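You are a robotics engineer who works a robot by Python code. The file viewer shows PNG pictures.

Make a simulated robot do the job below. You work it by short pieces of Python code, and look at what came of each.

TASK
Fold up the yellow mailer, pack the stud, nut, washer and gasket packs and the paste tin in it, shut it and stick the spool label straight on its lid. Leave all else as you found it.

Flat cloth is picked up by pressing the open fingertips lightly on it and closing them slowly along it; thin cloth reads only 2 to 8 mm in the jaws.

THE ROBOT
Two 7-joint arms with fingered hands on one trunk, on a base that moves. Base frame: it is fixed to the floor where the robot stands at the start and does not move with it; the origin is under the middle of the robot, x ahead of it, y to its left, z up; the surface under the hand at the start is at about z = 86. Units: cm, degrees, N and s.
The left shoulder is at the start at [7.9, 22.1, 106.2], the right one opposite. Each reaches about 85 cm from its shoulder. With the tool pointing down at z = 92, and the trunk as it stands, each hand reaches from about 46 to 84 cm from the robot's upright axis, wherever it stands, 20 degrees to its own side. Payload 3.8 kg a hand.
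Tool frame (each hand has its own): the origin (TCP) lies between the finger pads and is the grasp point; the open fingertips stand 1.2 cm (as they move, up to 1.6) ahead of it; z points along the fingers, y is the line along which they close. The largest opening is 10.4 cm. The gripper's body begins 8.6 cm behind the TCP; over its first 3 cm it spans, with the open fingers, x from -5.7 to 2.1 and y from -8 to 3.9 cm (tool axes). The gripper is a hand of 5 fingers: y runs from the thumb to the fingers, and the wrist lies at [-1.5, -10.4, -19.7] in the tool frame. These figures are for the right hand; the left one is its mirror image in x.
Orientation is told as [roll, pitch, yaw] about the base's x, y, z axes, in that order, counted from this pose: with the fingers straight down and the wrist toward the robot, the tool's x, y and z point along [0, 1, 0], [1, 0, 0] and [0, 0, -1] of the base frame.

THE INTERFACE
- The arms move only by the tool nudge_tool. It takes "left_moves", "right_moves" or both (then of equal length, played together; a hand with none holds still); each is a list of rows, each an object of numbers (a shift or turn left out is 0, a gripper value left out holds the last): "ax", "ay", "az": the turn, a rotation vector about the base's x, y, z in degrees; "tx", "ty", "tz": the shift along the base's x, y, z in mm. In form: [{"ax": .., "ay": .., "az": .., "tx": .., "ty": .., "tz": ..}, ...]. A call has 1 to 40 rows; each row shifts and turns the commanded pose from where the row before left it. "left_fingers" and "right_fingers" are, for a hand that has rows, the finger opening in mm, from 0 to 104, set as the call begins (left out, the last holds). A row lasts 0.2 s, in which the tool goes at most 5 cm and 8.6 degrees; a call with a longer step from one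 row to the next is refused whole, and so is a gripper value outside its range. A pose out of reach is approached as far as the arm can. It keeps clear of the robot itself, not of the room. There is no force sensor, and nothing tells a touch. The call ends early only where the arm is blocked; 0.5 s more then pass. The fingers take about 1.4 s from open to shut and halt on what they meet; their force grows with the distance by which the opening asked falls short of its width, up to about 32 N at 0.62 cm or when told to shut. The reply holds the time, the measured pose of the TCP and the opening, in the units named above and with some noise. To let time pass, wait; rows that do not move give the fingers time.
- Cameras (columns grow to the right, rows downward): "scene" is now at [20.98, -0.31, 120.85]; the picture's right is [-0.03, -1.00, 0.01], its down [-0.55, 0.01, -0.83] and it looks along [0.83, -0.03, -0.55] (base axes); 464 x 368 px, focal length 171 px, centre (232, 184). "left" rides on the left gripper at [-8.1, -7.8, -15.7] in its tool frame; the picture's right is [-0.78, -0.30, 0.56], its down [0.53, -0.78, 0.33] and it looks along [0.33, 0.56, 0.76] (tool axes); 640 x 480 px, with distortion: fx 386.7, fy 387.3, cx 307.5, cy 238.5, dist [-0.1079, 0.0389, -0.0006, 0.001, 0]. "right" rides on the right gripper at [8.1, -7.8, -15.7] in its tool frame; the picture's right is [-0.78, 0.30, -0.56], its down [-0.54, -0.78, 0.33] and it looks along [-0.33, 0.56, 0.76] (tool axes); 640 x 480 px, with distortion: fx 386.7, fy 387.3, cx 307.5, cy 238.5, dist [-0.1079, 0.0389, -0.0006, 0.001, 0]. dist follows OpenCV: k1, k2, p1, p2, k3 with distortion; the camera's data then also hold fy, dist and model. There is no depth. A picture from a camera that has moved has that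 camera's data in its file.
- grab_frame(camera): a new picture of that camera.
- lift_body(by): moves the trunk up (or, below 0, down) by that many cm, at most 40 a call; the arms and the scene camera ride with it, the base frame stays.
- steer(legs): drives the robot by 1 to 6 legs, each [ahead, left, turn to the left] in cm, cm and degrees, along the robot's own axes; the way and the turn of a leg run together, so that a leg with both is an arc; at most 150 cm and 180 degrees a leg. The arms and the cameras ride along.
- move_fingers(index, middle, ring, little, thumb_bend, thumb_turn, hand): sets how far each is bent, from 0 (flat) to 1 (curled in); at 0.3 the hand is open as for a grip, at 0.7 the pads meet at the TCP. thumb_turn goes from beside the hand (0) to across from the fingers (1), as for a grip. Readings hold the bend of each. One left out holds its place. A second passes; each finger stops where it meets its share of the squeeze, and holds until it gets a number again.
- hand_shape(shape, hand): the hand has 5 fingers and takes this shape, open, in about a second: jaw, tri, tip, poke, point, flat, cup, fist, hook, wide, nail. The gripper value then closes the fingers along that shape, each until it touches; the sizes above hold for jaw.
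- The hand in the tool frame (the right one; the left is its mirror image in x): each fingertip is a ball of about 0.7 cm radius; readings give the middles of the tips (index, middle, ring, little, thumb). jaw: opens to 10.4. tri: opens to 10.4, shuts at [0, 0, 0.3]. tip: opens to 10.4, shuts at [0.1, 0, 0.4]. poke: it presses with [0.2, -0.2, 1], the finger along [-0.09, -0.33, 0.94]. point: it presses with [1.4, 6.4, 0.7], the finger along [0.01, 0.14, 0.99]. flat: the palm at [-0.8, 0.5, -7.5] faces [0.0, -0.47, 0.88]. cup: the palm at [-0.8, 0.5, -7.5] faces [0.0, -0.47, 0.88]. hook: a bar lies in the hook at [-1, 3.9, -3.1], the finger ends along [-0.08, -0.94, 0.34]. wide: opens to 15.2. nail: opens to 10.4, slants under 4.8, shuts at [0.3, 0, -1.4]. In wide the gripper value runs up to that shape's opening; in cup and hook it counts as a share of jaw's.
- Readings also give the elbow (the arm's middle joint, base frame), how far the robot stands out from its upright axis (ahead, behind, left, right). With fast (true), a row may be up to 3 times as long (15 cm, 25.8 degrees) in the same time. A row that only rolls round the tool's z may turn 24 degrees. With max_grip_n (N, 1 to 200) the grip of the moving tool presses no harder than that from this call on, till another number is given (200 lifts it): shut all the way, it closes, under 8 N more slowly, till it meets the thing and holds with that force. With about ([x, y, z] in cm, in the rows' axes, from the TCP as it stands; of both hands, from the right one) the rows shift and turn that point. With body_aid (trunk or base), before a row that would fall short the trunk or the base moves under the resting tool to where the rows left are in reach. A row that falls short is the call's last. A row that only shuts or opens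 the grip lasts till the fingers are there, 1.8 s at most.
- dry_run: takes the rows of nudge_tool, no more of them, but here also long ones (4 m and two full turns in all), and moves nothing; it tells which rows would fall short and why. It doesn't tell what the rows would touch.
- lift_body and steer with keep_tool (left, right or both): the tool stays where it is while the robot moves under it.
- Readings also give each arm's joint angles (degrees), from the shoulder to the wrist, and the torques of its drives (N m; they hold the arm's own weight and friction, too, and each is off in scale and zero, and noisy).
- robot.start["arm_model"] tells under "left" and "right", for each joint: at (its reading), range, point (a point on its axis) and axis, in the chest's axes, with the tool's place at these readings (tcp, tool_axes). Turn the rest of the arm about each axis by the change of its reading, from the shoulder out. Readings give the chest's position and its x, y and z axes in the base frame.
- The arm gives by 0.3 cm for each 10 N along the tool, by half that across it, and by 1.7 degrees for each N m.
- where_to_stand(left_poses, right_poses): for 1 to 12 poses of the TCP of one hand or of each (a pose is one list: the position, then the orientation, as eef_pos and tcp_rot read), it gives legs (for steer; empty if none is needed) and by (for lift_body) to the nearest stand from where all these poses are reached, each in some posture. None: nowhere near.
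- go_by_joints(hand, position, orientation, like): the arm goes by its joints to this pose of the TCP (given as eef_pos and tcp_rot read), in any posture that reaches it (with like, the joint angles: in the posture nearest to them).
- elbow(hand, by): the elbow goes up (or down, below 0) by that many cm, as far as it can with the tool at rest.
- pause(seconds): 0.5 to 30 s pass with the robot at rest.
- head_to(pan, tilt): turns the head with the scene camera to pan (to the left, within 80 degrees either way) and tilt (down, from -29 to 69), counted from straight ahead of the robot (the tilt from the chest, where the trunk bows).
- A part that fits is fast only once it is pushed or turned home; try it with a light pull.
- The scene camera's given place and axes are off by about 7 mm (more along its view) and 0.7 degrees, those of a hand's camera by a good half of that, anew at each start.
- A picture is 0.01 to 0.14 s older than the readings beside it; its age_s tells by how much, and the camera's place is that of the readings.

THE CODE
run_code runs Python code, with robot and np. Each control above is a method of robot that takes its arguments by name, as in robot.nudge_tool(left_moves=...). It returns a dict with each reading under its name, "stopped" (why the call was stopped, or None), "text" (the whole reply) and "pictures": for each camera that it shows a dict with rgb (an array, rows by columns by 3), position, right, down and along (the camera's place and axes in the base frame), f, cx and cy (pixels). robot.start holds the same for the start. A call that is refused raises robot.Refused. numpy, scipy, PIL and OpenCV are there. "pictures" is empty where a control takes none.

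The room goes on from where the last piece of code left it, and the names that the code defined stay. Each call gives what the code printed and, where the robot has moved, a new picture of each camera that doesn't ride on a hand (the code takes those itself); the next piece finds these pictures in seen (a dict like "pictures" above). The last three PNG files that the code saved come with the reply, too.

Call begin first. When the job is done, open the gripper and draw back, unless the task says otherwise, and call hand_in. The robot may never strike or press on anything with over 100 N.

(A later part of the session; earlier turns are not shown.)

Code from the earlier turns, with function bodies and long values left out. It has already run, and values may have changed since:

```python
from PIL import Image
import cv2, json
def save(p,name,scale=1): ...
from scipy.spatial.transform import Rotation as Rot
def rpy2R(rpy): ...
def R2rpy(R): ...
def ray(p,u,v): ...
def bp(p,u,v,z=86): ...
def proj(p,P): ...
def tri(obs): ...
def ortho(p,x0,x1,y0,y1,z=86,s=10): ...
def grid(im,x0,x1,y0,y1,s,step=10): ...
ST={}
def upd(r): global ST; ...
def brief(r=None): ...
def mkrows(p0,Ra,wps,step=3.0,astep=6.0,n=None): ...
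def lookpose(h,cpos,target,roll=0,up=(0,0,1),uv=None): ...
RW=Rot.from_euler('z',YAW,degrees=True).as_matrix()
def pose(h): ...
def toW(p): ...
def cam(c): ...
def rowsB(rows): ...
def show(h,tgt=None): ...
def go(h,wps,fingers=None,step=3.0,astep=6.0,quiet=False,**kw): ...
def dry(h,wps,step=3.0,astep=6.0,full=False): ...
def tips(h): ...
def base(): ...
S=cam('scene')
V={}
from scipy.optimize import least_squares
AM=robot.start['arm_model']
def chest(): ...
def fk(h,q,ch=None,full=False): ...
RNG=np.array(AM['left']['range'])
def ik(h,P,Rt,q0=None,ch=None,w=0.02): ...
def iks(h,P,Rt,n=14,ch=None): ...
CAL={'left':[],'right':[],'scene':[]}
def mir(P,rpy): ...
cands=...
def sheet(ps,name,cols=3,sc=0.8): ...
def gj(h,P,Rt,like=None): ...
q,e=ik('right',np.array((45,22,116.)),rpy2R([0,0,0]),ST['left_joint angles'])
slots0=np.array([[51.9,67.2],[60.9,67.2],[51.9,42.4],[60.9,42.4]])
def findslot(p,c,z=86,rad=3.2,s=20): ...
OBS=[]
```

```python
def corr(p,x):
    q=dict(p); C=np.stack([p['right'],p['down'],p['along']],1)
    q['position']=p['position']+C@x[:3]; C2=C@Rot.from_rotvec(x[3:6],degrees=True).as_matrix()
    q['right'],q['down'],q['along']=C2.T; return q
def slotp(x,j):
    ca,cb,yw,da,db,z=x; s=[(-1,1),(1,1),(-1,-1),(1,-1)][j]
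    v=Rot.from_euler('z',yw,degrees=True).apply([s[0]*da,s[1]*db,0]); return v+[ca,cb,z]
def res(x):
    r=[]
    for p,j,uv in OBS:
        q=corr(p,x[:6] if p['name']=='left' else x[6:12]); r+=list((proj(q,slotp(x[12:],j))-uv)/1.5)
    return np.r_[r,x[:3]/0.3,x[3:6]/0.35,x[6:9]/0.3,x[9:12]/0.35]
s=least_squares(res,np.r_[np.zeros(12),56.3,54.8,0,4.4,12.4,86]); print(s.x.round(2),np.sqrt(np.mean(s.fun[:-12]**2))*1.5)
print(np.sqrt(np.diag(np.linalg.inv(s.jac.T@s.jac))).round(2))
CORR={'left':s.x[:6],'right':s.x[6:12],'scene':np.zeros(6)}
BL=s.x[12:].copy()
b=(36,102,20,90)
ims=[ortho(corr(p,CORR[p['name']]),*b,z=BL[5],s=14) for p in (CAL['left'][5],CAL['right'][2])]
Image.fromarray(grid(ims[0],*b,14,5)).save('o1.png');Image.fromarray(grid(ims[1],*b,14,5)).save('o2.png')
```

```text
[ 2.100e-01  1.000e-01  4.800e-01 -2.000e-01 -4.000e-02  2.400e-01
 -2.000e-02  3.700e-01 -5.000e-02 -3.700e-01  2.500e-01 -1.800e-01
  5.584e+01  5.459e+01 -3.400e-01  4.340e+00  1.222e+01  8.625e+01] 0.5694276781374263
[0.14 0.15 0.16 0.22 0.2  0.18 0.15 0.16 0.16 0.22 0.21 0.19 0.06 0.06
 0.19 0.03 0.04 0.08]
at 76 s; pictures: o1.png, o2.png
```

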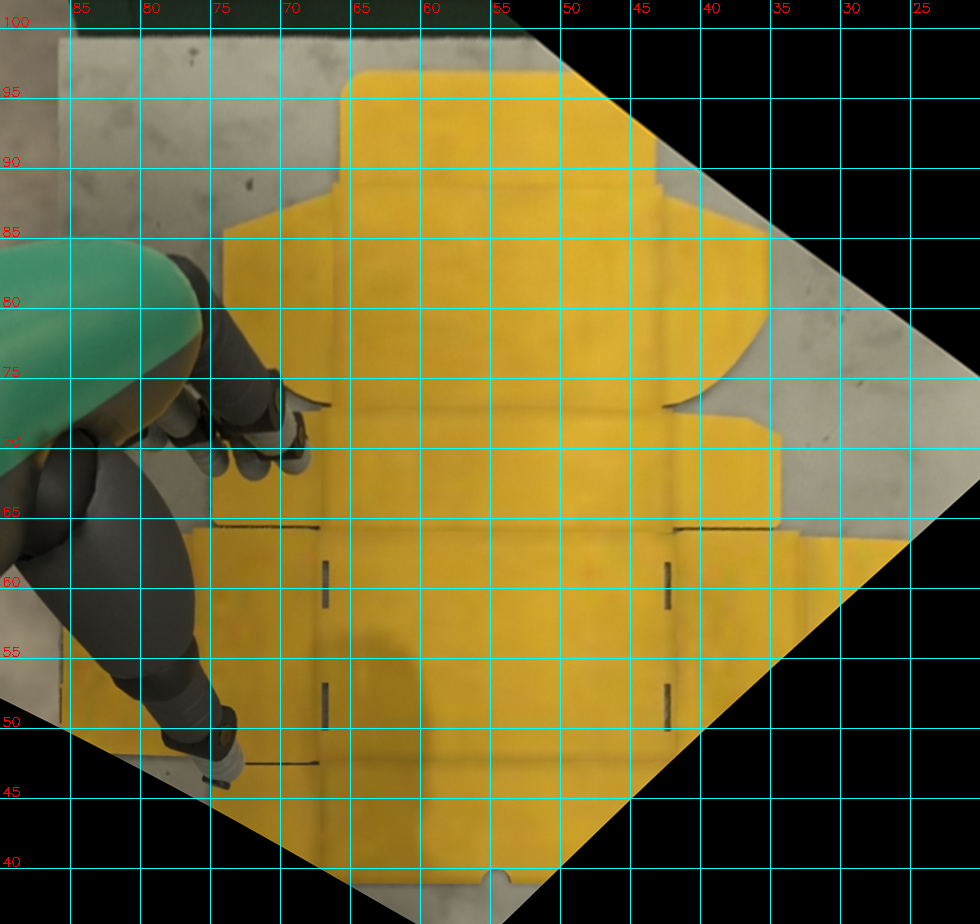

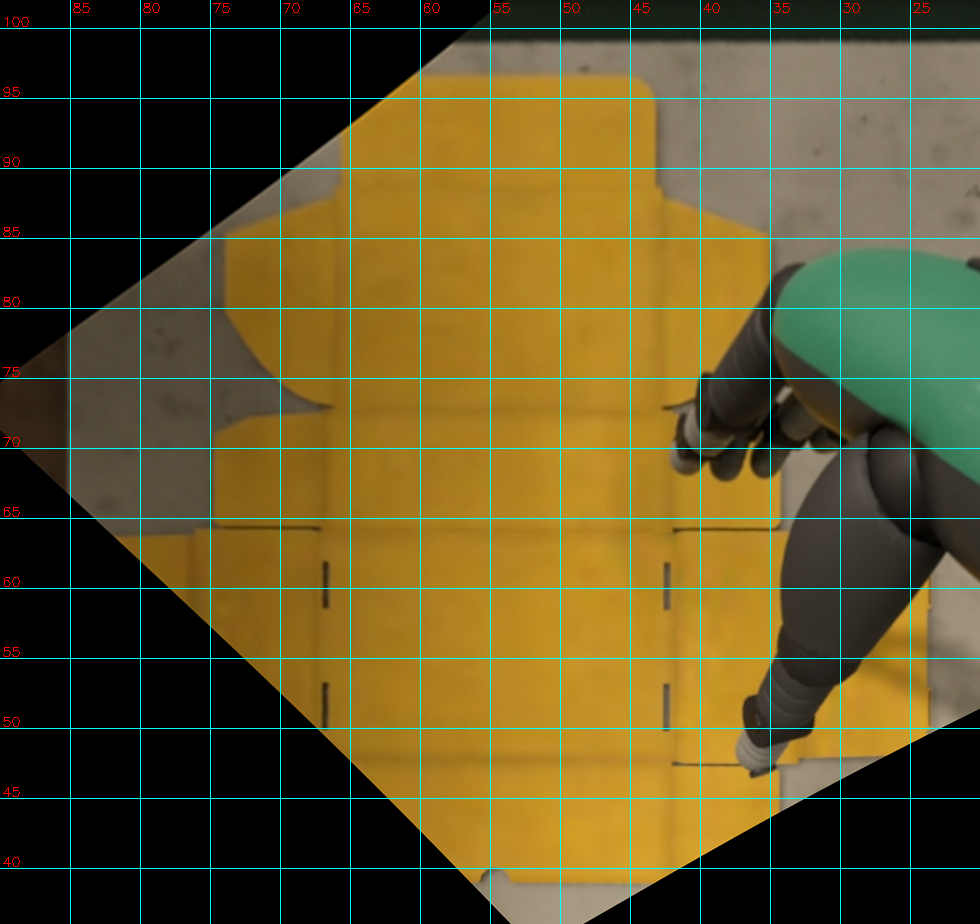

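```python
_cam0=cam
def cam(c):
    q=corr(_cam0(c),CORR[c]); q['st']=ST; return q
def shape(h,s): return upd(robot.hand_shape(shape=s,hand=h))
def grip(h,mm,**kw): return upd(robot.nudge_tool(**{h+'_moves':[{}],h+'_fingers':mm},**kw))
go('right',((48,42,102),rpy2R([0,0,0])))
shape('right','nail')
for cp in [(45,68,110)]:
  for roll in(-60,-30,0,30,60,90,120):
    P,Rt=lookpose('left',cp,(48,42,104),roll,uv=(470,150))
    print(roll,P.round(1),R2rpy(Rt).round(0),dry('left',(P,Rt))[:150])
ims=[]
for o in(104,70,48,35,20,0):
    grip('right',o); print(o,ST['right_opening'],ST['right_fingertips'],ST['right_bend']); ims.append(cam('right'))
sheet(ims,'r.png')
```

```text
right [ 48.35  42.11 101.98] [-0.2  0.4 -0.1] err [ 0.35  0.11 -0.02] open 10.35 q [ 97  42 -84 107  59 -81  66]
-60 [43.8 54.  96.7] [-76.  14. -25.] every row is in reach
-30 [49.1 54.7 96.6] [-60. -10. -31.] every row is in reach
0 [53.8 54.6 99.2] [-38. -31. -46.] every row is in reach
30 [ 56.6  53.9 103.6] [ -4. -43. -74.] every row is in reach
60 [ 56.8  52.7 108.8] [  35.  -39. -107.] every row is in reach
90 [ 54.3  51.4 113.3] [  63.  -22. -129.] every row is in reach
120 [ 49.8  50.3 116. ] [  82.    0. -139.] every row is in reach
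104 9.8 [[0.0, 5.74, 0.26], [-0.89, -0.27, -4.64], [-2.5, -0.72, -5.56], [-3.7, -0.81, -6.18], [0.02, -6.02, 0.23]] [0.31, 0.93, 0.95, 0.96, 0.3, 0.97]
70 7.04 [[-0.01, 4.26, 0.26], [-0.85, -0.38, -4.7], [-2.5, -0.72, -5.56], [-3.68, -0.81, -6.23], [-0.08, -4.22, 0.2]] [0.44, 0.93, 0.95, 0.96, 0.43, 1.0]
48 4.67 [[0.04, 2.89, -1.26], [-0.85, -0.38, -4.7], [-2.53, -0.69, -5.58], [-3.6, -0.8, -6.24], [0.09, -3.04, -1.28]] [0.62, 0.93, 0.95, 0.96, 0.39, 1.0]
35 3.45 [[0.12, 2.4, -1.39], [-0.85, -0.38, -4.7], [-2.56, -0.7, -5.43], [-3.71, -0.83, -6.19], [0.27, -2.41, -1.52]] [0.69, 0.93, 0.95, 0.96, 0.48, 1.0]
20 1.92 [[0.28, 1.63, -1.3], [-0.85, -0.38, -4.7], [-2.56, -0.7, -5.43], [-3.62, -0.79, -6.08], [0.25, -1.81, -1.51]] [0.72, 0.93, 0.95, 0.96, 0.5, 1.0]
0 0.0 [[0.39, 0.47, -1.28], [-0.85, -0.38, -4.7], [-2.56, -0.7, -5.43], [-3.62, -0.79, -6.08], [0.21, -0.7, -1.48]] [0.76, 0.93, 0.95, 0.96, 0.51, 1.0]
at 88 s; pictures: scene, r.png
```

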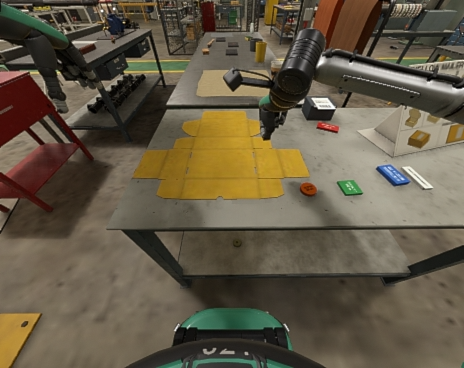

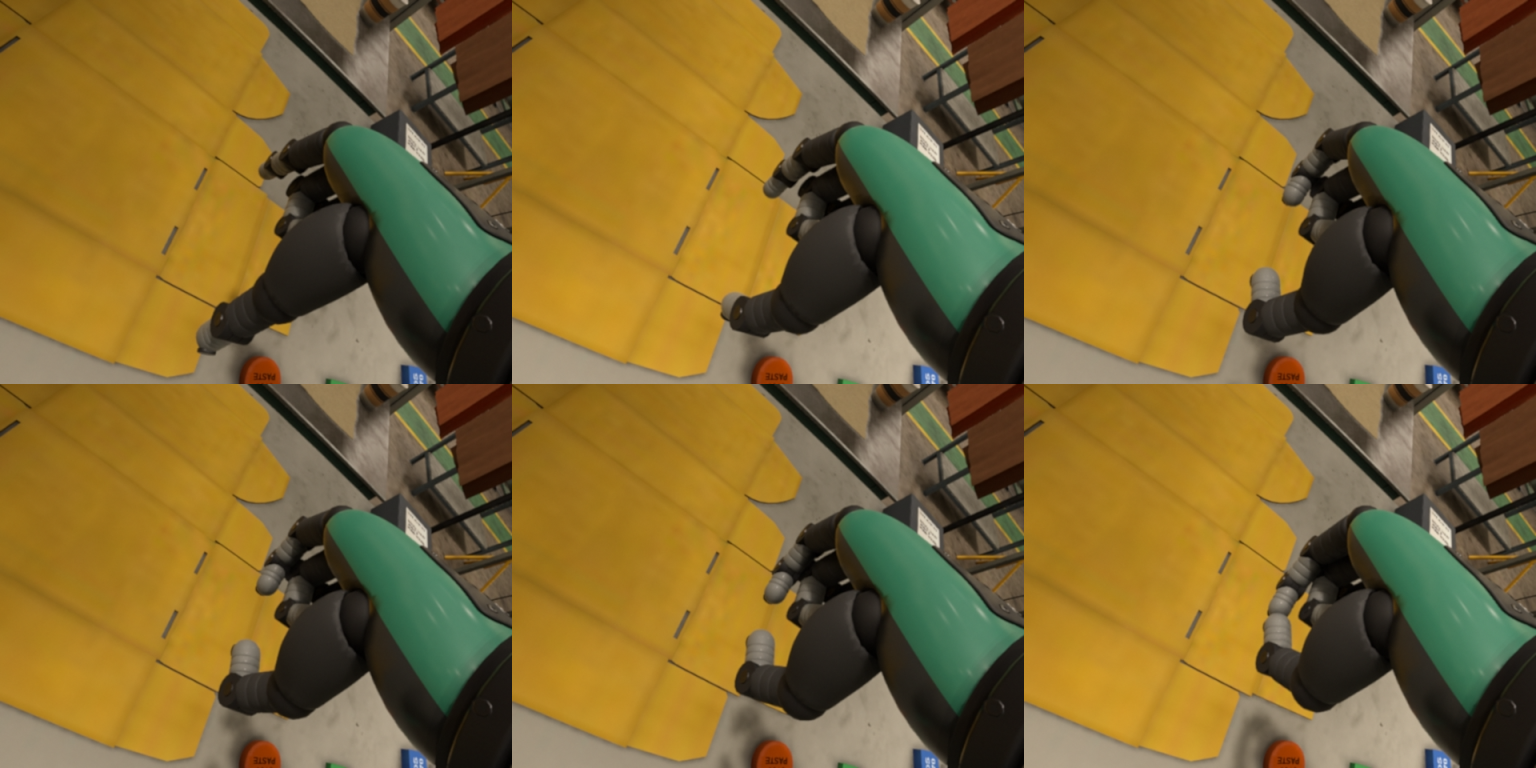

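```python
P,Rt=lookpose('left',(46,76,110),(48,42,106),-30,uv=(450,170))
print(P,R2rpy(Rt),dry('left',(P,Rt)))
go('left',(P,Rt))
HS={}
def snap(k): HS[k]=(cam('left'),pose('right'),ST['right_fingertips']); print(k,ST['right_fingertips'],ST['right_bend'])
grip('right',45); snap('nail45')
save(HS['nail45'][0],'l.png',2)
```

```text
[49.26496412 60.37356924 99.13878133] [-67.58674603 -16.43464161 -33.60159267] every row is in reach
left [49.42 60.08 98.79] [-67.7 -16.2 -33.5] err [ 0.16 -0.29 -0.35] open 10.39 q [ 58  41 -53  69 144 -61 -24]
nail45 [[0.08, 3.02, -1.44], [-0.82, -0.38, -4.76], [-2.55, -0.72, -5.55], [-3.69, -0.84, -6.22], [0.06, -2.99, -1.53]] [0.62, 0.93, 0.95, 0.97, 0.4, 1.0]
at 93 s; pictures: scene, l.png
```

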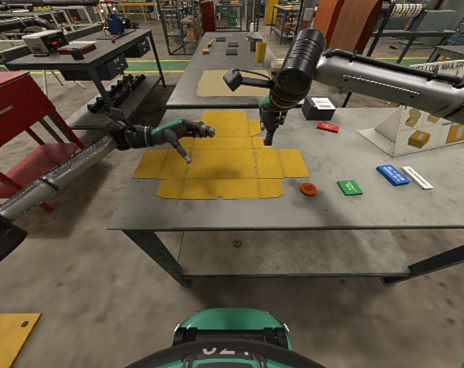

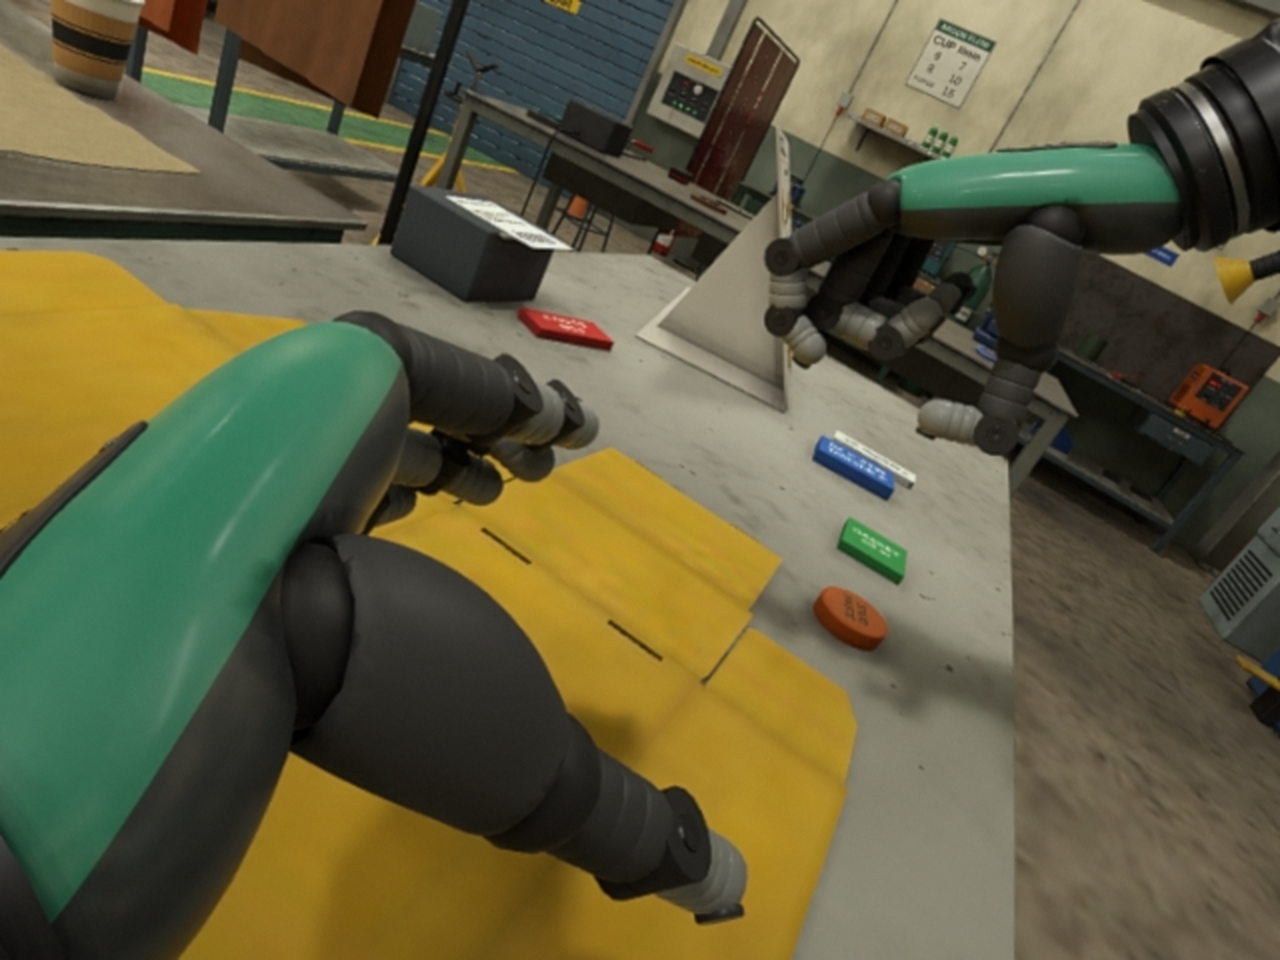

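```python
def planeview(p,O,eu,ev,u0,u1,v0,v1,s=20,step=2,gridon=True):
    us=np.arange(u0,u1,1/s);vs=np.arange(v0,v1,1/s)
    U,Vv=np.meshgrid(us,vs)
    uv=proj(p,np.array(O)+U[...,None]*np.array(eu)+Vv[...,None]*np.array(ev)).astype(np.float32)
    im=cv2.remap(p['rgb'],uv[...,0],uv[...,1],cv2.INTER_CUBIC)
    if gridon:
        ov=im.copy()
        for u in np.arange(np.ceil(u0/step)*step,u1,step):
            x=int((u-u0)*s); cv2.line(ov,(x,0),(x,im.shape[0]),(0,255,255),1)
        for v in np.arange(np.ceil(v0/step)*step,v1,step):
            y=int((v-v0)*s); cv2.line(ov,(0,y),(im.shape[1],y),(0,255,255),1)
        im=cv2.addWeighted(ov,0.35,im,0.65,0)
        for u in np.arange(np.ceil(u0/step)*step,u1,step): cv2.putText(im,'%g'%u,(int((u-u0)*s)+2,12),0,0.4,(255,0,0),1)
        for v in np.arange(np.ceil(v0/step)*step,v1,step): cv2.putText(im,'%g'%v,(2,int((v-v0)*s)-2),0,0.4,(255,0,0),1)
    return im
def hv(k,s=20,box=(-12,12,-16,3)):
    p,(P,Rt),ft=HS[k]
    im=planeview(p,P,Rt[:,1],Rt[:,2],*box,s)
    im=np.clip(255*(im/255.)**0.7,0,255).astype(np.uint8)
    cv2.putText(im,k,(30,35),0,0.8,(255,255,0),2); return im
grip('right',0); snap('nail0')
grip('right',70); snap('nail70')
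shape('right','jaw'); snap('jaw104')
grip('right',40); snap('jaw40')
grip('right',0); snap('jaw0')
for s_ in('poke','point','flat','hook','wide','fist'):
    shape('right',s_); snap(s_)
ks=list(HS)
def tile(ims,name,cols=3):
    ims=list(ims)
    while len(ims)%cols: ims.append(np.zeros_like(ims[0]))
    Image.fromarray(np.vstack([np.hstack(ims[i:i+cols]) for i in range(0,len(ims),cols)])).save(name)
tile([hv(k) for k in ks[:6]],'a.png');tile([hv(k) for k in ks[6:]],'b.png')
Image.fromarray(hv('nail45',70,(-7,7,-6,2))).save('c.png')
```

```text
nail0 [[0.44, 0.38, -1.24], [-0.82, -0.38, -4.76], [-2.55, -0.72, -5.55], [-3.69, -0.84, -6.22], [0.15, -0.81, -1.4]] [0.76, 0.93, 0.95, 0.97, 0.51, 1.0]
nail70 [[-0.03, 4.1, 0.27], [-0.83, -0.33, -4.7], [-2.53, -0.74, -5.59], [-3.6, -0.79, -6.18], [0.01, -4.17, 0.29]] [0.44, 0.93, 0.95, 0.96, 0.43, 1.0]
jaw104 [[0.65, 5.79, 0.31], [-1.07, 5.38, 0.4], [-2.78, 5.02, 0.24], [-4.33, 4.74, -1.32], [-0.05, -5.95, 0.23]] [0.3, 0.34, 0.36, 0.42, 0.33, 0.97]
jaw40 [[0.58, 2.74, 0.47], [-1.14, 2.6, 0.43], [-2.76, 2.82, 0.02], [-4.31, 2.91, -1.18], [-0.03, -2.8, 0.24]] [0.55, 0.55, 0.55, 0.55, 0.53, 1.0]
jaw0 [[0.6, 0.37, 0.33], [-1.11, 0.16, 0.34], [-2.75, 0.44, 0.12], [-4.33, 0.56, -1.21], [0.04, -0.44, 0.2]] [0.7, 0.71, 0.71, 0.71, 0.72, 1.0]
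poke [[0.11, 0.59, 0.5], [-0.88, -0.34, -4.27], [-2.46, -0.79, -5.06], [-3.74, -0.91, -5.63], [0.99, -0.03, -3.9]] [0.68, 0.9, 0.92, 0.92, 1.0, 0.96]
point [[1.52, 6.41, -0.08], [-1.06, -0.92, -5.18], [-2.52, -1.04, -5.7], [-3.72, -1.07, -6.22], [1.85, 3.28, -2.73]] [0.28, 0.97, 0.96, 0.96, 1.0, 0.59]
flat [[1.24, 9.39, -2.2], [-1.19, 10.14, -1.55], [-3.16, 9.2, -1.85], [-5.68, 6.71, -2.73], [4.19, 5.62, -4.84]] [0.02, 0.03, 0.05, 0.15, 0.34, 0.24]
hook [[0.83, 3.59, -1.53], [-1.18, 4.08, -0.79], [-2.88, 3.53, -1.31], [-4.69, 2.52, -2.84], [4.65, 5.03, -4.25]] [0.55, 0.48, 0.53, 0.62, 0.76, 0.15]
wide [[0.59, 8.0, -1.27], [-1.15, 8.11, -1.21], [-2.8, 7.9, -1.49], [-4.64, 7.42, -3.4], [0.65, -7.67, -0.91]] [0.17, 0.17, 0.16, 0.04, 0.0, 0.78]
fist [[0.59, -0.64, -5.37], [-1.05, -0.85, -5.25], [-2.6, -1.11, -5.79], [-3.82, -1.14, -6.11], [2.0, 2.13, -1.92]] [0.98, 0.97, 0.97, 0.95, 0.9, 0.65]
at 109 s; pictures: scene, a.png, b.png, c.png
```

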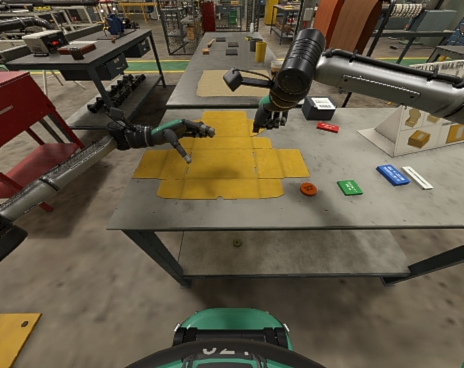

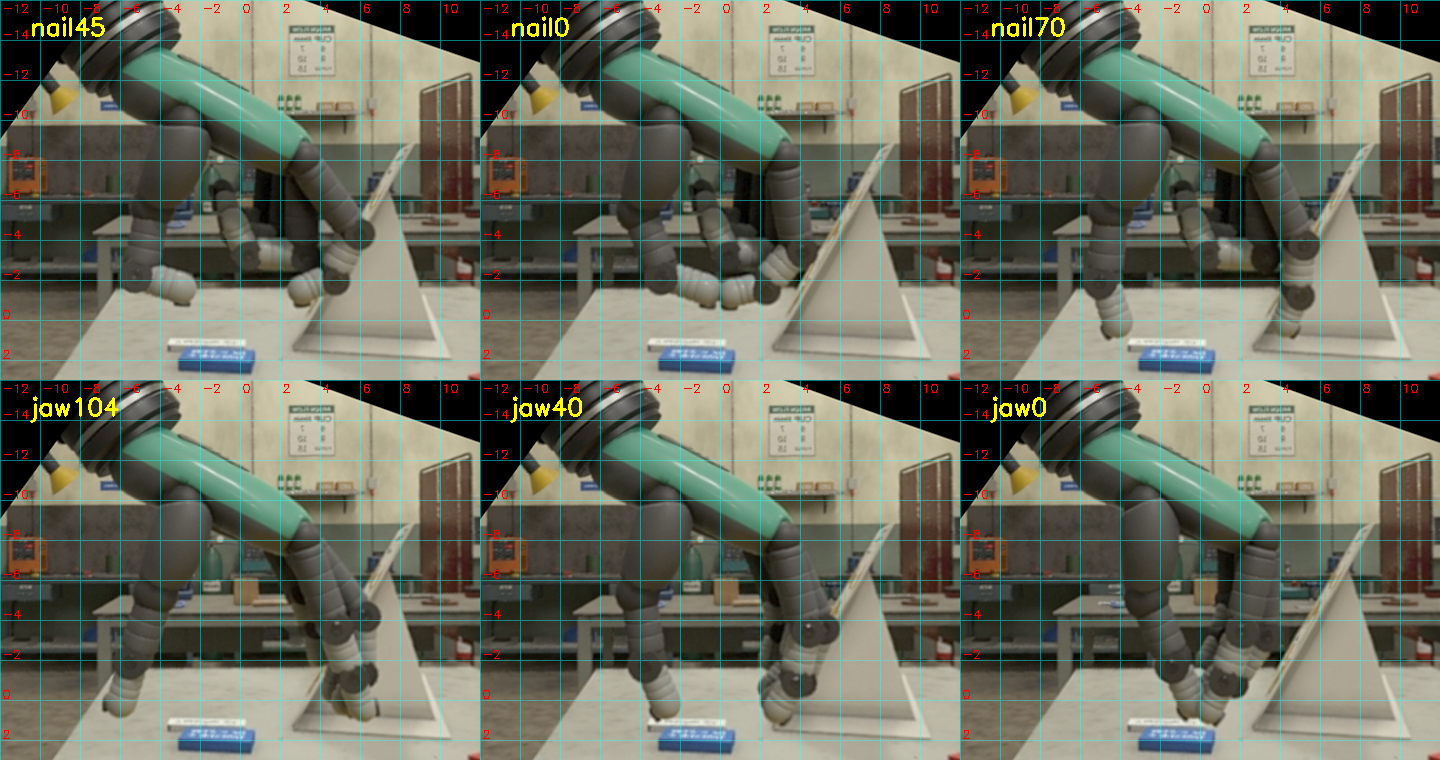

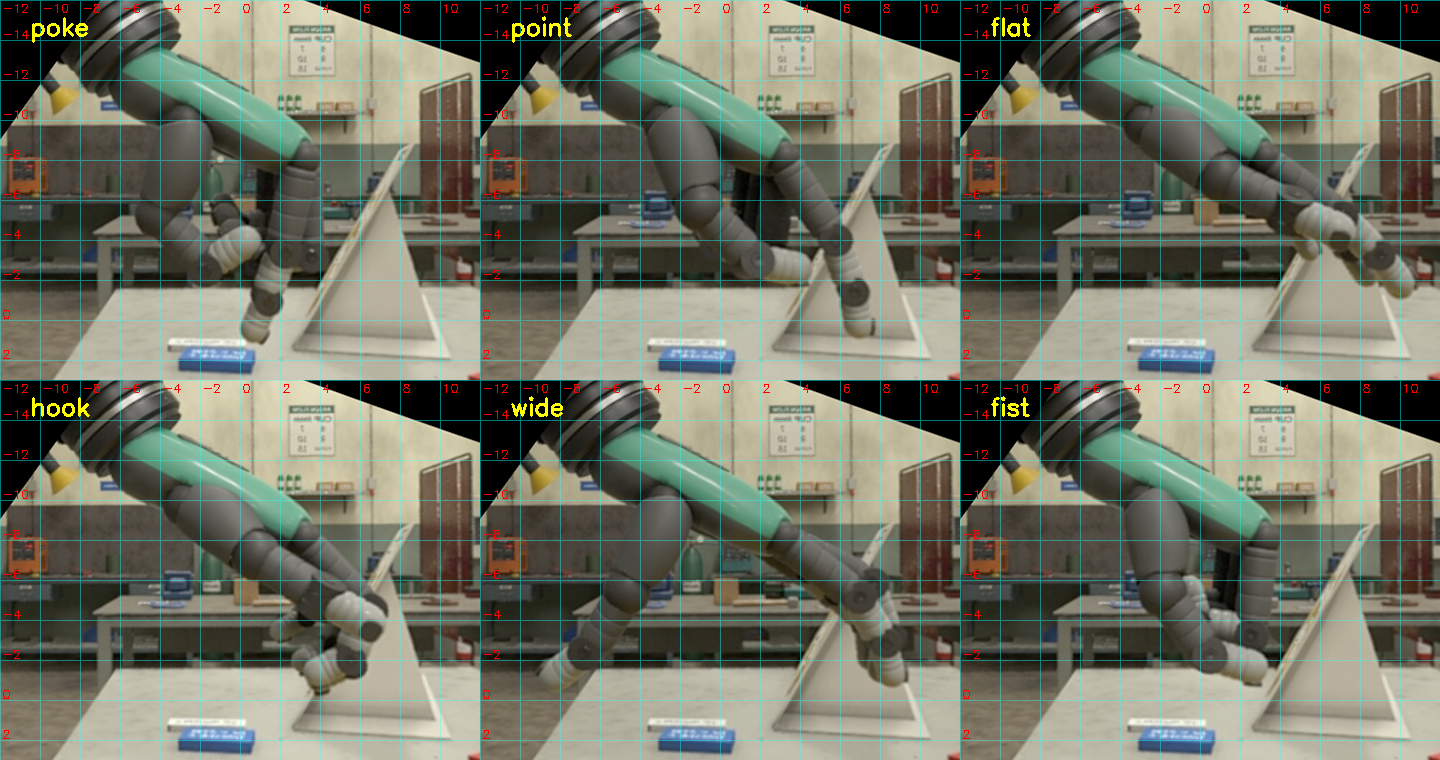

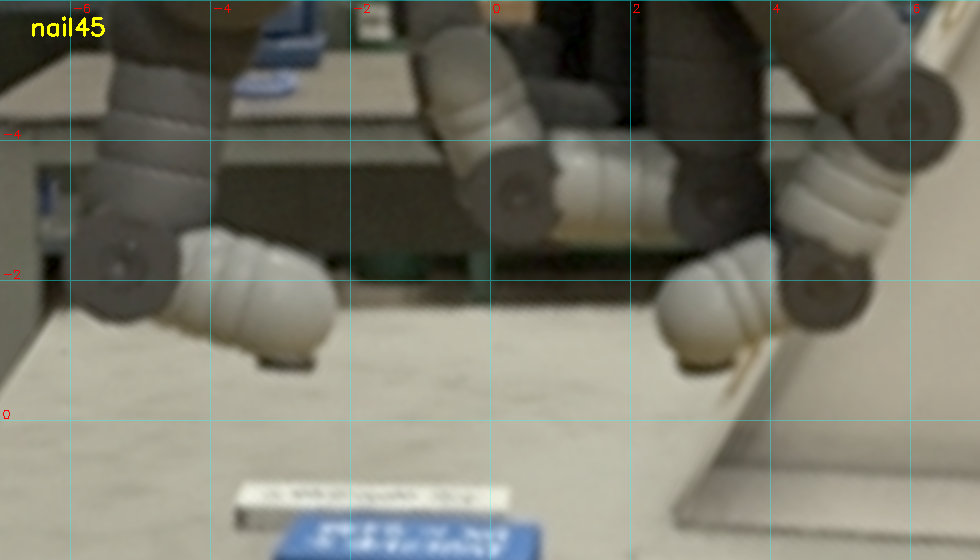

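```python
CMD={}
def wait(s=0.5): return upd(robot.pause(seconds=s))
def sync(hs=('left','right')):
    wait(0.8)
    for h in ([hs] if isinstance(hs,str) else hs): CMD[h]=pose(h)
def applyrows(h,rows):
    P,Rt=CMD[h]
    for r in rows:
        P=P+np.array([r.get('tx',0),r.get('ty',0),r.get('tz',0)])/10
        Rt=Rot.from_rotvec([r.get('ax',0),r.get('ay',0),r.get('az',0)],degrees=True).as_matrix()@Rt
    CMD[h]=(P,Rt)
def play(rl=None,rr=None,lf=None,rf=None,**kw):
    n=max(len(rl or []),len(rr or []))
    if rl is not None: rl=rl+[{}]*(n-len(rl))
    if rr is not None: rr=rr+[{}]*(n-len(rr))
    for i in range(0,n,40):
        a={}
        if rl is not None:
            a['left_moves']=rowsB(rl[i:i+40])
            if lf is not None and i==0: a['left_fingers']=lf
        if rr is not None:
            a['right_moves']=rowsB(rr[i:i+40])
            if rf is not None and i==0: a['right_fingers']=rf
        r=upd(robot.nudge_tool(**a,**kw))
        if rl is not None: applyrows('left',rl[i:i+40])
        if rr is not None: applyrows('right',rr[i:i+40])
        if r['stopped']:
            print('STOPPED',r['stopped']); sync([h for h,x in(('left',rl),('right',rr)) if x is not None]); return False
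    return True
def go(h,wps,fingers=None,step=3.0,astep=6.0,quiet=False,**kw):
    if isinstance(wps,tuple): wps=[wps]
    rows=mkrows(*CMD[h],wps,step,astep)
    ok=play(rl=rows,lf=fingers,**kw) if h=='left' else play(rr=rows,rf=fingers,**kw)
    if not quiet: show(h,wps[-1][0])
    return ok
def rel(h,d,**kw): return go(h,(CMD[h][0]+np.array(d,float),None),**kw)
_gj=gj
def gj(h,P,Rt,like=None):
    r=_gj(h,P,Rt,like); sync(h); return r
def jac(h):
    q=np.array(ST[h+'_joint angles']); P,Rt=fk(h,q); J=np.zeros((6,7))
    for i in range(7):
        q2=q.copy();q2[i]+=0.05;P2,R2=fk(h,q2)
        J[:3,i]=(P2-P)/100/np.radians(0.05); J[3:,i]=Rot.from_matrix(R2@Rt.T).as_rotvec()/np.radians(0.05)
    return J
T0={}
def tare(h): T0[h]=np.array(ST[h+'_joint torques'])
def force(h):
    J=jac(h)[:3]; d=np.array(ST[h+'_joint torques'])-T0[h]; w=np.array([1,1,1,1,3,3,3.])
    return -np.linalg.lstsq(J.T*w[:,None],d*w,rcond=None)[0]   # force on the hand
sync()
shape('right','nail')
go('right',((42,36,100),None),fingers=45)
go('left',[((52,68,102),rpy2R([-30,0,-20])),((57,64,92),rpy2R([0,0,-30]))],fingers=50)
print(tips('left').round(2))
rel('left',(0,0,-3.5)); tare('left')
for i in range(9):
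    rel('left',(0,0,-0.2),quiet=True); print(CMD['left'][0].round(2),pose('left')[0].round(2),tips('left')[:,2].round(2),force('left').round(1))
    if force('left')[2]>7: break
```

```text
right [ 42.25  36.28 100.07] [-0.2  0.3 -0.1] err [0.25 0.28 0.07] open 5.05 q [ 94  58 -83 124  58 -80  67]
left [57.02 64.19 92.15] [ -0.3   0.1 -30.3] err [0.02 0.19 0.15] open 4.95 q [ 86  40 -83  82  73 -52  15]
[[59.48 62.09 91.69]
 [60.35 63.52 91.75]
 [61.2  64.86 92.08]
 [62.14 66.21 93.31]
 [54.12 65.76 91.89]]
left [56.85 63.97 88.57] [ -0.3   0.1 -30.3] err [-0.15 -0.03  0.07] open 4.95 q [ 82  40 -84  81  71 -49  15]
[57.  64.  88.3] [56.9  64.12 88.32] [87.86 87.92 88.25 89.48 88.06] [ 0.7 -0.7 -1. ]
[57.  64.  88.1] [57.04 64.19 88.13] [87.67 87.73 88.06 89.29 87.87] [-0.   0.7  0. ]
[57.  64.  87.9] [56.95 64.3  87.92] [87.46 87.52 87.86 89.09 87.65] [0.1 0.5 0.2]
[57.  64.  87.7] [56.94 64.1  87.62] [87.16 87.22 87.55 88.78 87.36] [-0.3  0.3  0.1]
[57.  64.  87.5] [56.89 64.2  87.62] [87.16 87.23 87.57 88.8  87.35] [ 1.3 -0.7 -1.1]
[57.  64.  87.3] [56.88 64.24 87.6 ] [87.15 87.21 87.55 88.79 87.32] [ 1.2 -1.7  1. ]
[57.  64.  87.1] [56.87 64.18 87.45] [87.01 87.07 87.41 88.64 87.16] [ 3.5 -1.1  2.9]
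[57.  64.  86.9] [56.85 64.21 87.45] [87.03 87.11 87.4  88.64 87.17] [ 4.  -2.2  5. ]
[57.  64.  86.7] [56.89 64.18 87.44] [87.08 87.07 87.4  88.63 87.15] [ 2.7 -2.3  9.4]
at 121 s; pictures: scene
```

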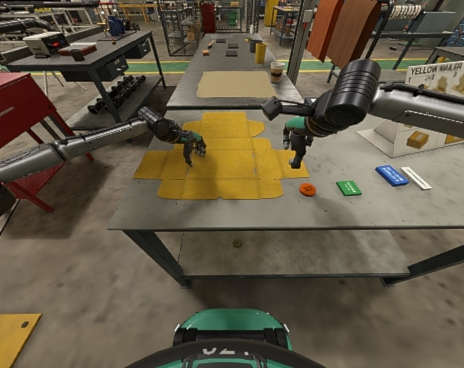

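```python
go('right',((42,30,108),None))
rel('left',(0,0,0.15),quiet=True)
rel('left',(0,7,0),step=1.0); print(tips('left').round(2),force('left').round(1))
save(cam('left'),'l.png',1.5)
```

```text
right [ 42.15  30.13 108.33] [-0.1  0.3 -0. ] err [0.15 0.13 0.33] open 4.53 q [100  66 -76 121  71 -83  54]
left [56.89 70.89 87.55] [ -0.3  -0.2 -30.3] err [-0.11 -0.11  0.7 ] open 4.96 q [ 81  47 -84  80  78 -46   4]
[[59.36 68.76 87.18]
 [60.17 70.19 87.18]
 [61.07 71.56 87.5 ]
 [62.01 72.91 88.73]
 [54.02 72.45 87.09]] [ 3.7 -5.8  6.1]
at 125 s; pictures: scene, l.png
```

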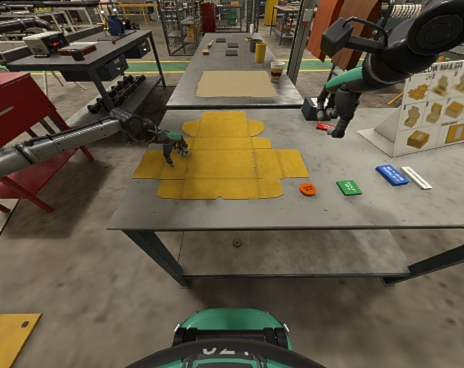

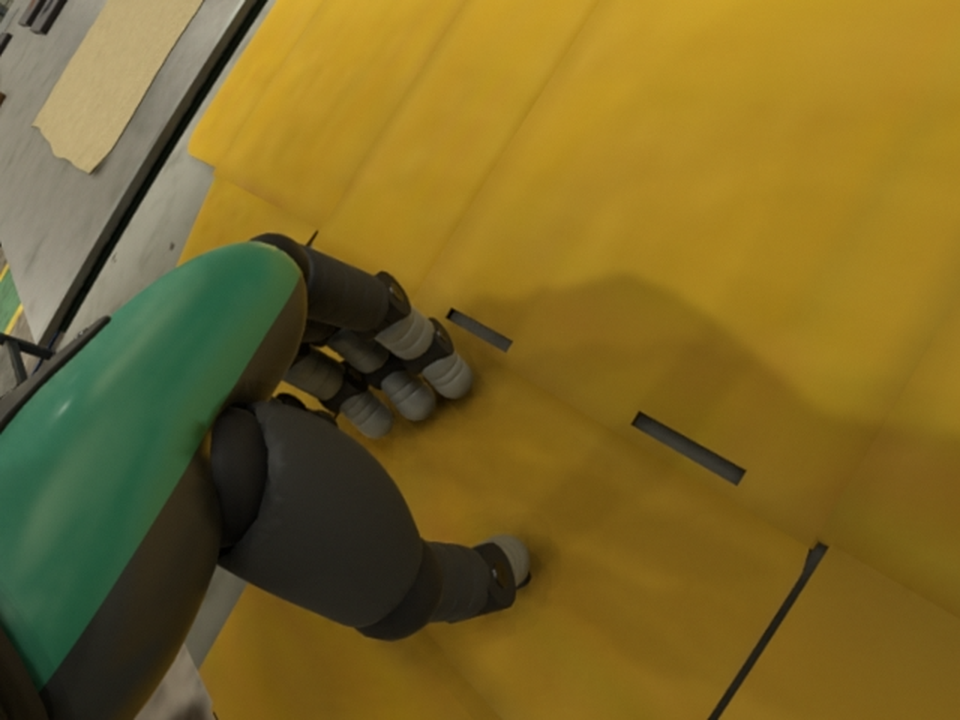

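```python
def touch(h,F=6,dz=0.15,n=14,d=(0,0,-1),verbose=True):
    d=np.array(d,float); tare(h)
    for i in range(n):
        rel(h,d*dz,quiet=True); f=force(h)
        if verbose: print(CMD[h][0].round(2),pose(h)[0].round(2),tips(h)[:,2].round(2),f.round(1))
        if -f@d>F: return True
    return False
rel('left',(0,0,4))
shape('left','wide')
go('left',((60,57,90),rpy2R([0,0,-30]))); print(ST['left_fingertips'],tips('left').round(2))
```

```text
left [56.74 71.16 90.86] [ -0.1   0.1 -30.3] err [-0.26  0.16  0.01] open 5.02 q [ 83  48 -82  82  79 -50   5]
left [59.9  57.18 90.04] [ -0.2   0.1 -30.4] err [-0.1   0.18  0.04] open 15.19 q [ 85  26 -84  68  71 -51  16]
[[-0.65, 8.17, -1.4], [1.06, 8.27, -1.22], [2.76, 8.34, -1.67], [4.59, 7.79, -3.78], [-0.02, -8.36, -1.5]] [[66.62 52.48 91.43]
 [67.57 53.91 91.24]
 [68.49 55.34 91.69]
 [68.95 57.2  93.79]
 [52.68 61.39 91.55]]
at 129 s; pictures: scene
```

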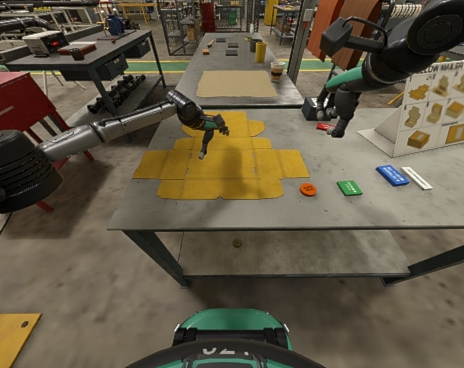

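```python
go('left',((60,57,86.4),rpy2R([0,-1.5,-30])))
touch('left',5,0.2)
rel('left',(0,5,0),step=0.8); print(tips('left').round(2),force('left').round(1))
save(cam('left'),'l.png',1.5)
```

```text
left [59.98 57.28 86.5 ] [ -0.   -1.7 -30.4] err [-0.02  0.28  0.1 ] open 15.19 q [ 82  26 -86  67  68 -45  17]
[60.  57.  86.2] [59.95 57.41 86.18] [87.82 87.64 88.1  90.19 87.43] [ 0.4  0.  -1. ]
[60. 57. 86.] [60.   57.19 86.12] [87.76 87.58 88.04 90.13 87.37] [-0.1  0.5  0.3]
[60.  57.  85.8] [60.03 57.15 85.81] [87.45 87.27 87.73 89.82 87.06] [ 0.5  0.3 -0.1]
[60.  57.  85.6] [60.02 57.17 85.41] [87.02 86.85 87.3  89.39 86.84] [ 1.1 -0.1  0.3]
[60.  57.  85.4] [60.04 57.12 85.54] [87.14 86.96 87.42 89.52 86.98] [ 1.  -0.3  2. ]
[60.  57.  85.2] [60.04 57.14 85.53] [87.07 87.17 87.35 89.45 86.88] [-1.4  1.4  6.4]
left [59.99 61.99 85.39] [ -0.   -1.3 -30.1] err [-0.01 -0.01  0.19] open 15.19 q [ 80  31 -84  68  71 -44  11]
[[66.7  57.35 86.97]
 [67.67 58.82 86.97]
 [68.55 60.22 87.25]
 [68.95 62.1  89.35]
 [52.75 66.22 86.84]] [ 0.1 -2.7  4.9]
at 135 s; pictures: scene, l.png
```

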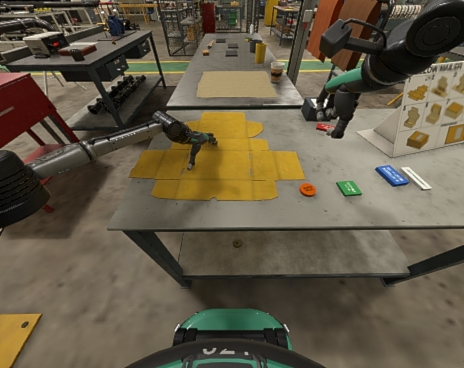

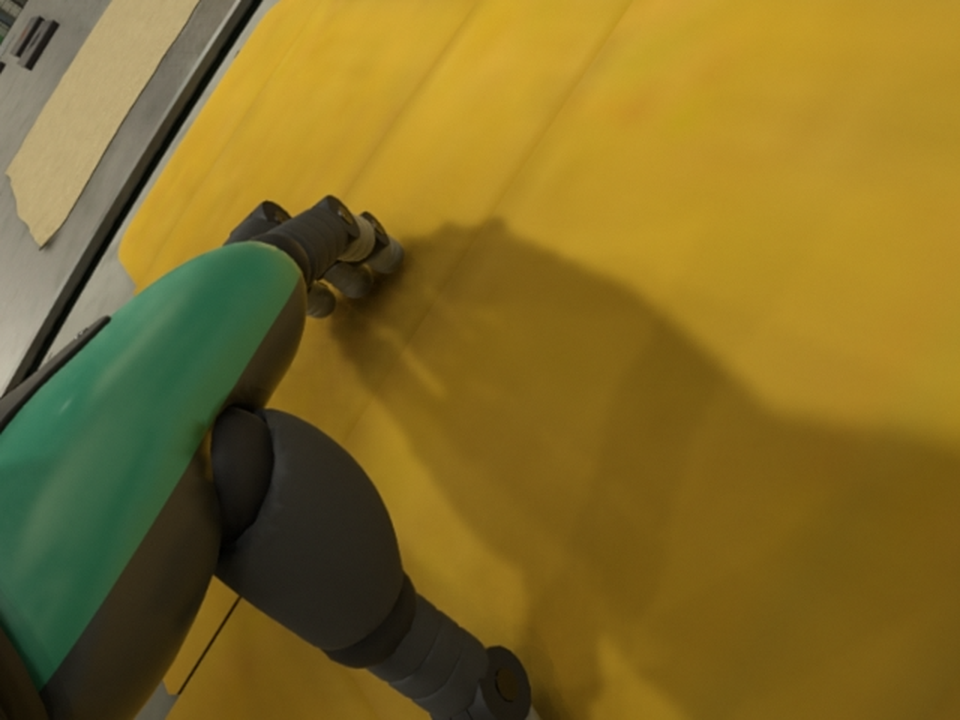

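```python
def Tm(R=np.eye(3),t=(0,0,0)):
    T=np.eye(4);T[:3,:3]=R;T[:3,3]=t;return T
def Rx(a): a=np.radians(a);return np.array([[1,0,0],[0,np.cos(a),-np.sin(a)],[0,np.sin(a),np.cos(a)]])
def Ry(a): a=np.radians(a);return np.array([[np.cos(a),0,np.sin(a)],[0,1,0],[-np.sin(a),0,np.cos(a)]])
def Rz(a): a=np.radians(a);return np.array([[np.cos(a),-np.sin(a),0],[np.sin(a),np.cos(a),0],[0,0,1]])
# every panel frame: origin on its hinge, x outward from the hinge, z the inner face normal; fold = lift toward z
def hinge(T,xy,ang,fold): return T@Tm(Rz(ang)@Ry(-fold),(xy[0],xy[1],0))
def frames(s):
    g=lambda k:s.get(k,0.)
    F={};F['floor']=Tm(Rz(g('yaw'))@Ry(g('pitch'))@Rx(g('roll')),(s['a'],s['b'],s.get('z',86.2)))
    F['F']=hinge(F['floor'],(-8.3,0),180,g('F'));F['B']=hinge(F['floor'],(8.35,0),0,g('B'))
    F['FL']=hinge(F['F'],(0,-12.4),-90,g('FL'));F['FR']=hinge(F['F'],(0,12.4),90,g('FR'))
    F['BL']=hinge(F['B'],(0,12.4),90,g('BL'));F['BR']=hinge(F['B'],(0,-12.4),-90,g('BR'))
    F['lid']=hinge(F['B'],(8.6,0),0,g('lid'));F['T']=hinge(F['lid'],(16.0,0),0,g('T'))
    F['DL']=hinge(F['lid'],(0,11.8),90,g('DL'));F['DR']=hinge(F['lid'],(0,-11.8),-90,g('DR'))
    for k,sg in(('L',1),('R',-1)):
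        F[k]=hinge(F['floor'],(0,12.75*sg),90*sg,g(k))
        F[k+'r']=hinge(F[k],(8.8,0),0,g(k+'i')/2);F[k+'i']=hinge(F[k+'r'],(0.7,0),0,g(k+'i')/2)
    return F
ear=np.array([(0,0.25),(7.6,0.25),(7.9,0.55),(7.9,6.9),(5.6,8.15),(0,8.5)])
dust=np.array([(0,0.2),(1.5,0.45),(3.2,1.3),(4.8,2.8),(6.3,4.7),(7.7,7.2),(7.7,12.6),(0,15.2)])
my=np.array([1,-1])
POLY={'floor':[(-8.3,-12.75),(8.35,-12.75),(8.35,12.75),(-8.3,12.75)],
 'F':[(0,-12.4),(8.7,-12.4),(8.7,-1.1),(8.0,-0.8),(7.7,0),(8.0,0.8),(8.7,1.1),(8.7,12.4),(0,12.4)],'B':[(0,-12.4),(8.6,-12.4),(8.6,12.4),(0,12.4)],
 'FL':ear,'FR':ear*my,'BL':ear*my,'BR':ear,'lid':[(0,-11.8),(16,-11.8),(16,11.8),(0,11.8)],
 'T':[(0,-11.25),(6.4,-11.25),(7.5,-10.8),(8,-9.7),(8,9.7),(7.5,10.8),(6.4,11.25),(0,11.25)],'DL':dust*my,'DR':dust}
for k in'LR':
    POLY[k]=[(0,-8.3),(8.8,-8.3),(8.8,8.3),(0,8.3)];POLY[k+'r']=[(0,-7.95),(.7,-7.95),(.7,7.95),(0,7.95)];POLY[k+'i']=[(0,-7.95),(8.6,-7.95),(8.6,7.9),(0,7.95)]
POLY={k:np.array(v,float) for k,v in POLY.items()}
def pt(s,k,x,y,z=0): return (frames(s)[k]@np.array([x,y,z,1.]))[:3]
SLOTS=[np.array([(x-1.7,y-.22),(x+1.7,y-.22),(x+1.7,y+.22),(x-1.7,y+.22)]) for x in(-4.34,4.34) for y in(-12.22,12.22)]
def samples(poly,d=0.6):
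    o=[];t=[]
    for i in range(len(poly)):
        a,b=poly[i],poly[(i+1)%len(poly)];n=max(1,int(np.linalg.norm(b-a)/d))
        for j in range(n): o.append(a+(b-a)*(j+.5)/n);t.append((b-a)/np.linalg.norm(b-a))
    return np.array(o),np.array(t)
SAMP={k:samples(v) for k,v in POLY.items()}
from matplotlib.path import Path as MPath
```

```text
Traceback (most recent call last):
  File "code22", line 40, in <module>
    from matplotlib.path import Path as MPath
ModuleNotFoundError: No module named 'matplotlib'
at 135 s; pictures: none, as the robot has not moved
```

```python
def inpoly(P,poly):
    x,y=P[:,0:1],P[:,1:2];a=poly;b=np.roll(poly,-1,0)
    c=((a[:,1]>y)!=(b[:,1]>y))&(x<(b[:,0]-a[:,0])*(y-a[:,1])/(b[:,1]-a[:,1]+1e-12)+a[:,0])
    return c.sum(1)%2==1
SS=[samples(x,0.4) for x in SLOTS]
SAMP['floor']=(np.vstack([samples(POLY['floor'])[0]]+[x[0] for x in SS]),np.vstack([samples(POLY['floor'])[1]]+[x[1] for x in SS]))
def modelpts(s):
    F=frames(s);P=[];Tn=[];K=[]
    for k,(o,t) in SAMP.items():
        P.append(o@F[k][:3,:2].T+F[k][:3,3]);Tn.append(t@F[k][:3,:2].T);K+=[k]*len(o)
    return np.vstack(P),np.vstack(Tn),np.array(K)
def visible(p,s,P,K):
    F=frames(s);vis=np.ones(len(P),bool);c=p['position']
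    for k,poly in POLY.items():
        Ri=F[k][:3,:3];cl=(c-F[k][:3,3])@Ri;Pl=(P-F[k][:3,3])@Ri
        t=cl[2]/(cl[2]-Pl[:,2]+1e-12);X=cl+(Pl-cl)*t[:,None]
        vis&=~((t>0)&(t<1)&(np.abs(Pl[:,2])>0.12)&inpoly(X[:,:2],poly)&(K!=k))
    return vis
def overlay(p,s,sc=2,crop=None,extra=None,gam=1.0):
    im=cv2.resize(p['rgb'],None,fx=sc,fy=sc,interpolation=cv2.INTER_CUBIC)
    if gam!=1: im=(255*(im/255.)**gam).astype(np.uint8)
    if s is not None:
        P,Tn,K=modelpts(s);vis=visible(p,s,P,K);uv=(proj(p,P)+0.5)*sc-0.5
        Q=P-p['position'];ok=(Q@p['along'])>0.55*np.linalg.norm(Q,axis=1) if 'dist' in p else np.ones(len(P),bool)
        for (u,v),vi,o in zip(uv,vis,ok):
            if vi and o and abs(u)<5000 and abs(v)<5000: cv2.circle(im,(int(round(u)),int(round(v))),1,(0,60,255),-1)
    if extra is not None:
        for u,v in (proj(p,np.array(extra,float))+0.5)*sc-0.5: cv2.circle(im,(int(u),int(v)),4,(255,0,0),1)
    if crop: im=im[int(crop[1]*sc):int(crop[3]*sc),int(crop[0]*sc):int(crop[2]*sc)]
    return im
def isyel(rgb):
    f=rgb.astype(float)+1;return (f[...,0]>40)&(f[...,2]<0.5*f[...,0])&(f[...,1]>0.55*f[...,0])&(f[...,1]<0.95*f[...,0])
def matches(p,s,rng,only=None):
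    P,Tn,K=modelpts(s);vis=visible(p,s,P,K)
    uv=proj(p,P);t=proj(p,P+0.05*Tn)-uv;t/=np.linalg.norm(t,axis=1)[:,None]+1e-9;n=np.stack([-t[:,1],t[:,0]],1)
    H,W=p['rgb'].shape[:2];Q=P-p['position']
    ok=vis&(uv[:,0]>3)&(uv[:,0]<W-4)&(uv[:,1]>3)&(uv[:,1]<H-4)&((Q@p['along'])>0.45*np.linalg.norm(Q,axis=1))
    if only is not None: ok&=np.isin(K,only)
    idx=np.nonzero(ok)[0]
    if not len(idx): return idx,np.zeros((0,2)),np.zeros((0,2))
    d=np.arange(-rng-2,rng+2.01,0.5);G=(uv[idx,None]+n[idx,None]*d[None,:,None]).astype(np.float32)
    if 'bl' not in p: p['bl']=cv2.GaussianBlur(p['rgb'].astype(np.float32),(0,0),0.7)
    pr=cv2.remap(p['bl'],G[...,0],G[...,1],cv2.INTER_LINEAR,borderMode=cv2.BORDER_REPLICATE)
    Y=(pr[...,0]+pr[...,1])/2-pr[...,2]
    g=np.abs(Y[:,5:-3]-Y[:,3:-5]); dd=d[4:-4]
    yl=isyel(pr); side=yl[:,:-8]|yl[:,8:]
    sc=np.minimum(g,25)+0.15*g; sc=sc*side*np.exp(-0.5*(dd/(rng*0.9))**2)
    j=sc.argmax(1);good=g[np.arange(len(j)),j]*side[np.arange(len(j)),j]>6
    return idx[good],(uv[idx]+n[idx]*dd[j][:,None])[good],n[idx][good]
def fit(ps,s,keys,rngs=(12,8,5,3,2),only=None,pw=0.02):
    s=dict(s);x0=np.array([s.get(k,86.2 if k=='z' else 0.) for k in keys]);x=x0.copy()
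    for rg in rngs:
        M=[matches(p,s,rg if 'dist' in p else max(1.5,rg/2),only) for p in ps]
        def f(x):
            P=modelpts({**s,**dict(zip(keys,x))})[0]
            return np.concatenate([((proj(p,P[i])-u)*n).sum(1) for p,(i,u,n) in zip(ps,M)]+[pw*(x-x0)])
        so=least_squares(f,x,loss='cauchy',f_scale=max(0.7,rg/5),max_nfev=15,diff_step=None,x_scale=[1 if k in'abz' else 5 for k in keys]);x=so.x;s.update(zip(keys,map(float,x)))
    print('fit',{k:round(s[k],2) for k in keys},'n',len(so.fun),'med',np.median(np.abs(so.fun)).round(2))
    return s
def png(im,name): Image.fromarray(im).save(name)
B0=dict(a=55.84,b=54.59,yaw=-0.34,z=86.25)
B0=fit([corr(p,CORR[p['name']]) for p in CAL['left']+CAL['right']],B0,['a','b','yaw','z'],(4,3,2))
# head camera
x=np.zeros(6)
for rg in(5,4,3,2,1.5):
    M=[matches(corr(p,x),B0,rg) for p in CAL['scene']+[S]]
    P=modelpts(B0)[0]
    so=least_squares(lambda x:np.concatenate([((proj(corr(p,x),P[i])-u)*n).sum(1) for p,(i,u,n) in zip(CAL['scene']+[S],M)]+[x/0.7]),x,loss='soft_l1',f_scale=0.5);x=so.x
print(x,np.median(np.abs(so.fun)));CORR['scene']=x
png(overlay(corr(CAL['scene'][0],x),B0,5,(110,90,340,220)),'a.png')
png(overlay(corr(CAL['left'][5],CORR['left']),B0,2),'b.png')
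Sx=cam('scene');BX=fit([Sx],{**B0,'b':56},['a','b','yaw'])
png(overlay(Sx,BX,5,(110,90,340,220)),'c.png')
```

```text
fit {'a': 55.88, 'b': 54.58, 'yaw': -0.28, 'z': 86.19} n 4222 med 0.49
[ 0.32854783  0.76954836  0.23979361 -0.35357693  0.15538935 -0.01652339] 0.018990108193894205
fit {'a': 55.84, 'b': 56.06, 'yaw': -1.62} n 540 med 0.02
at 135 s; pictures: a.png, b.png, c.png
```

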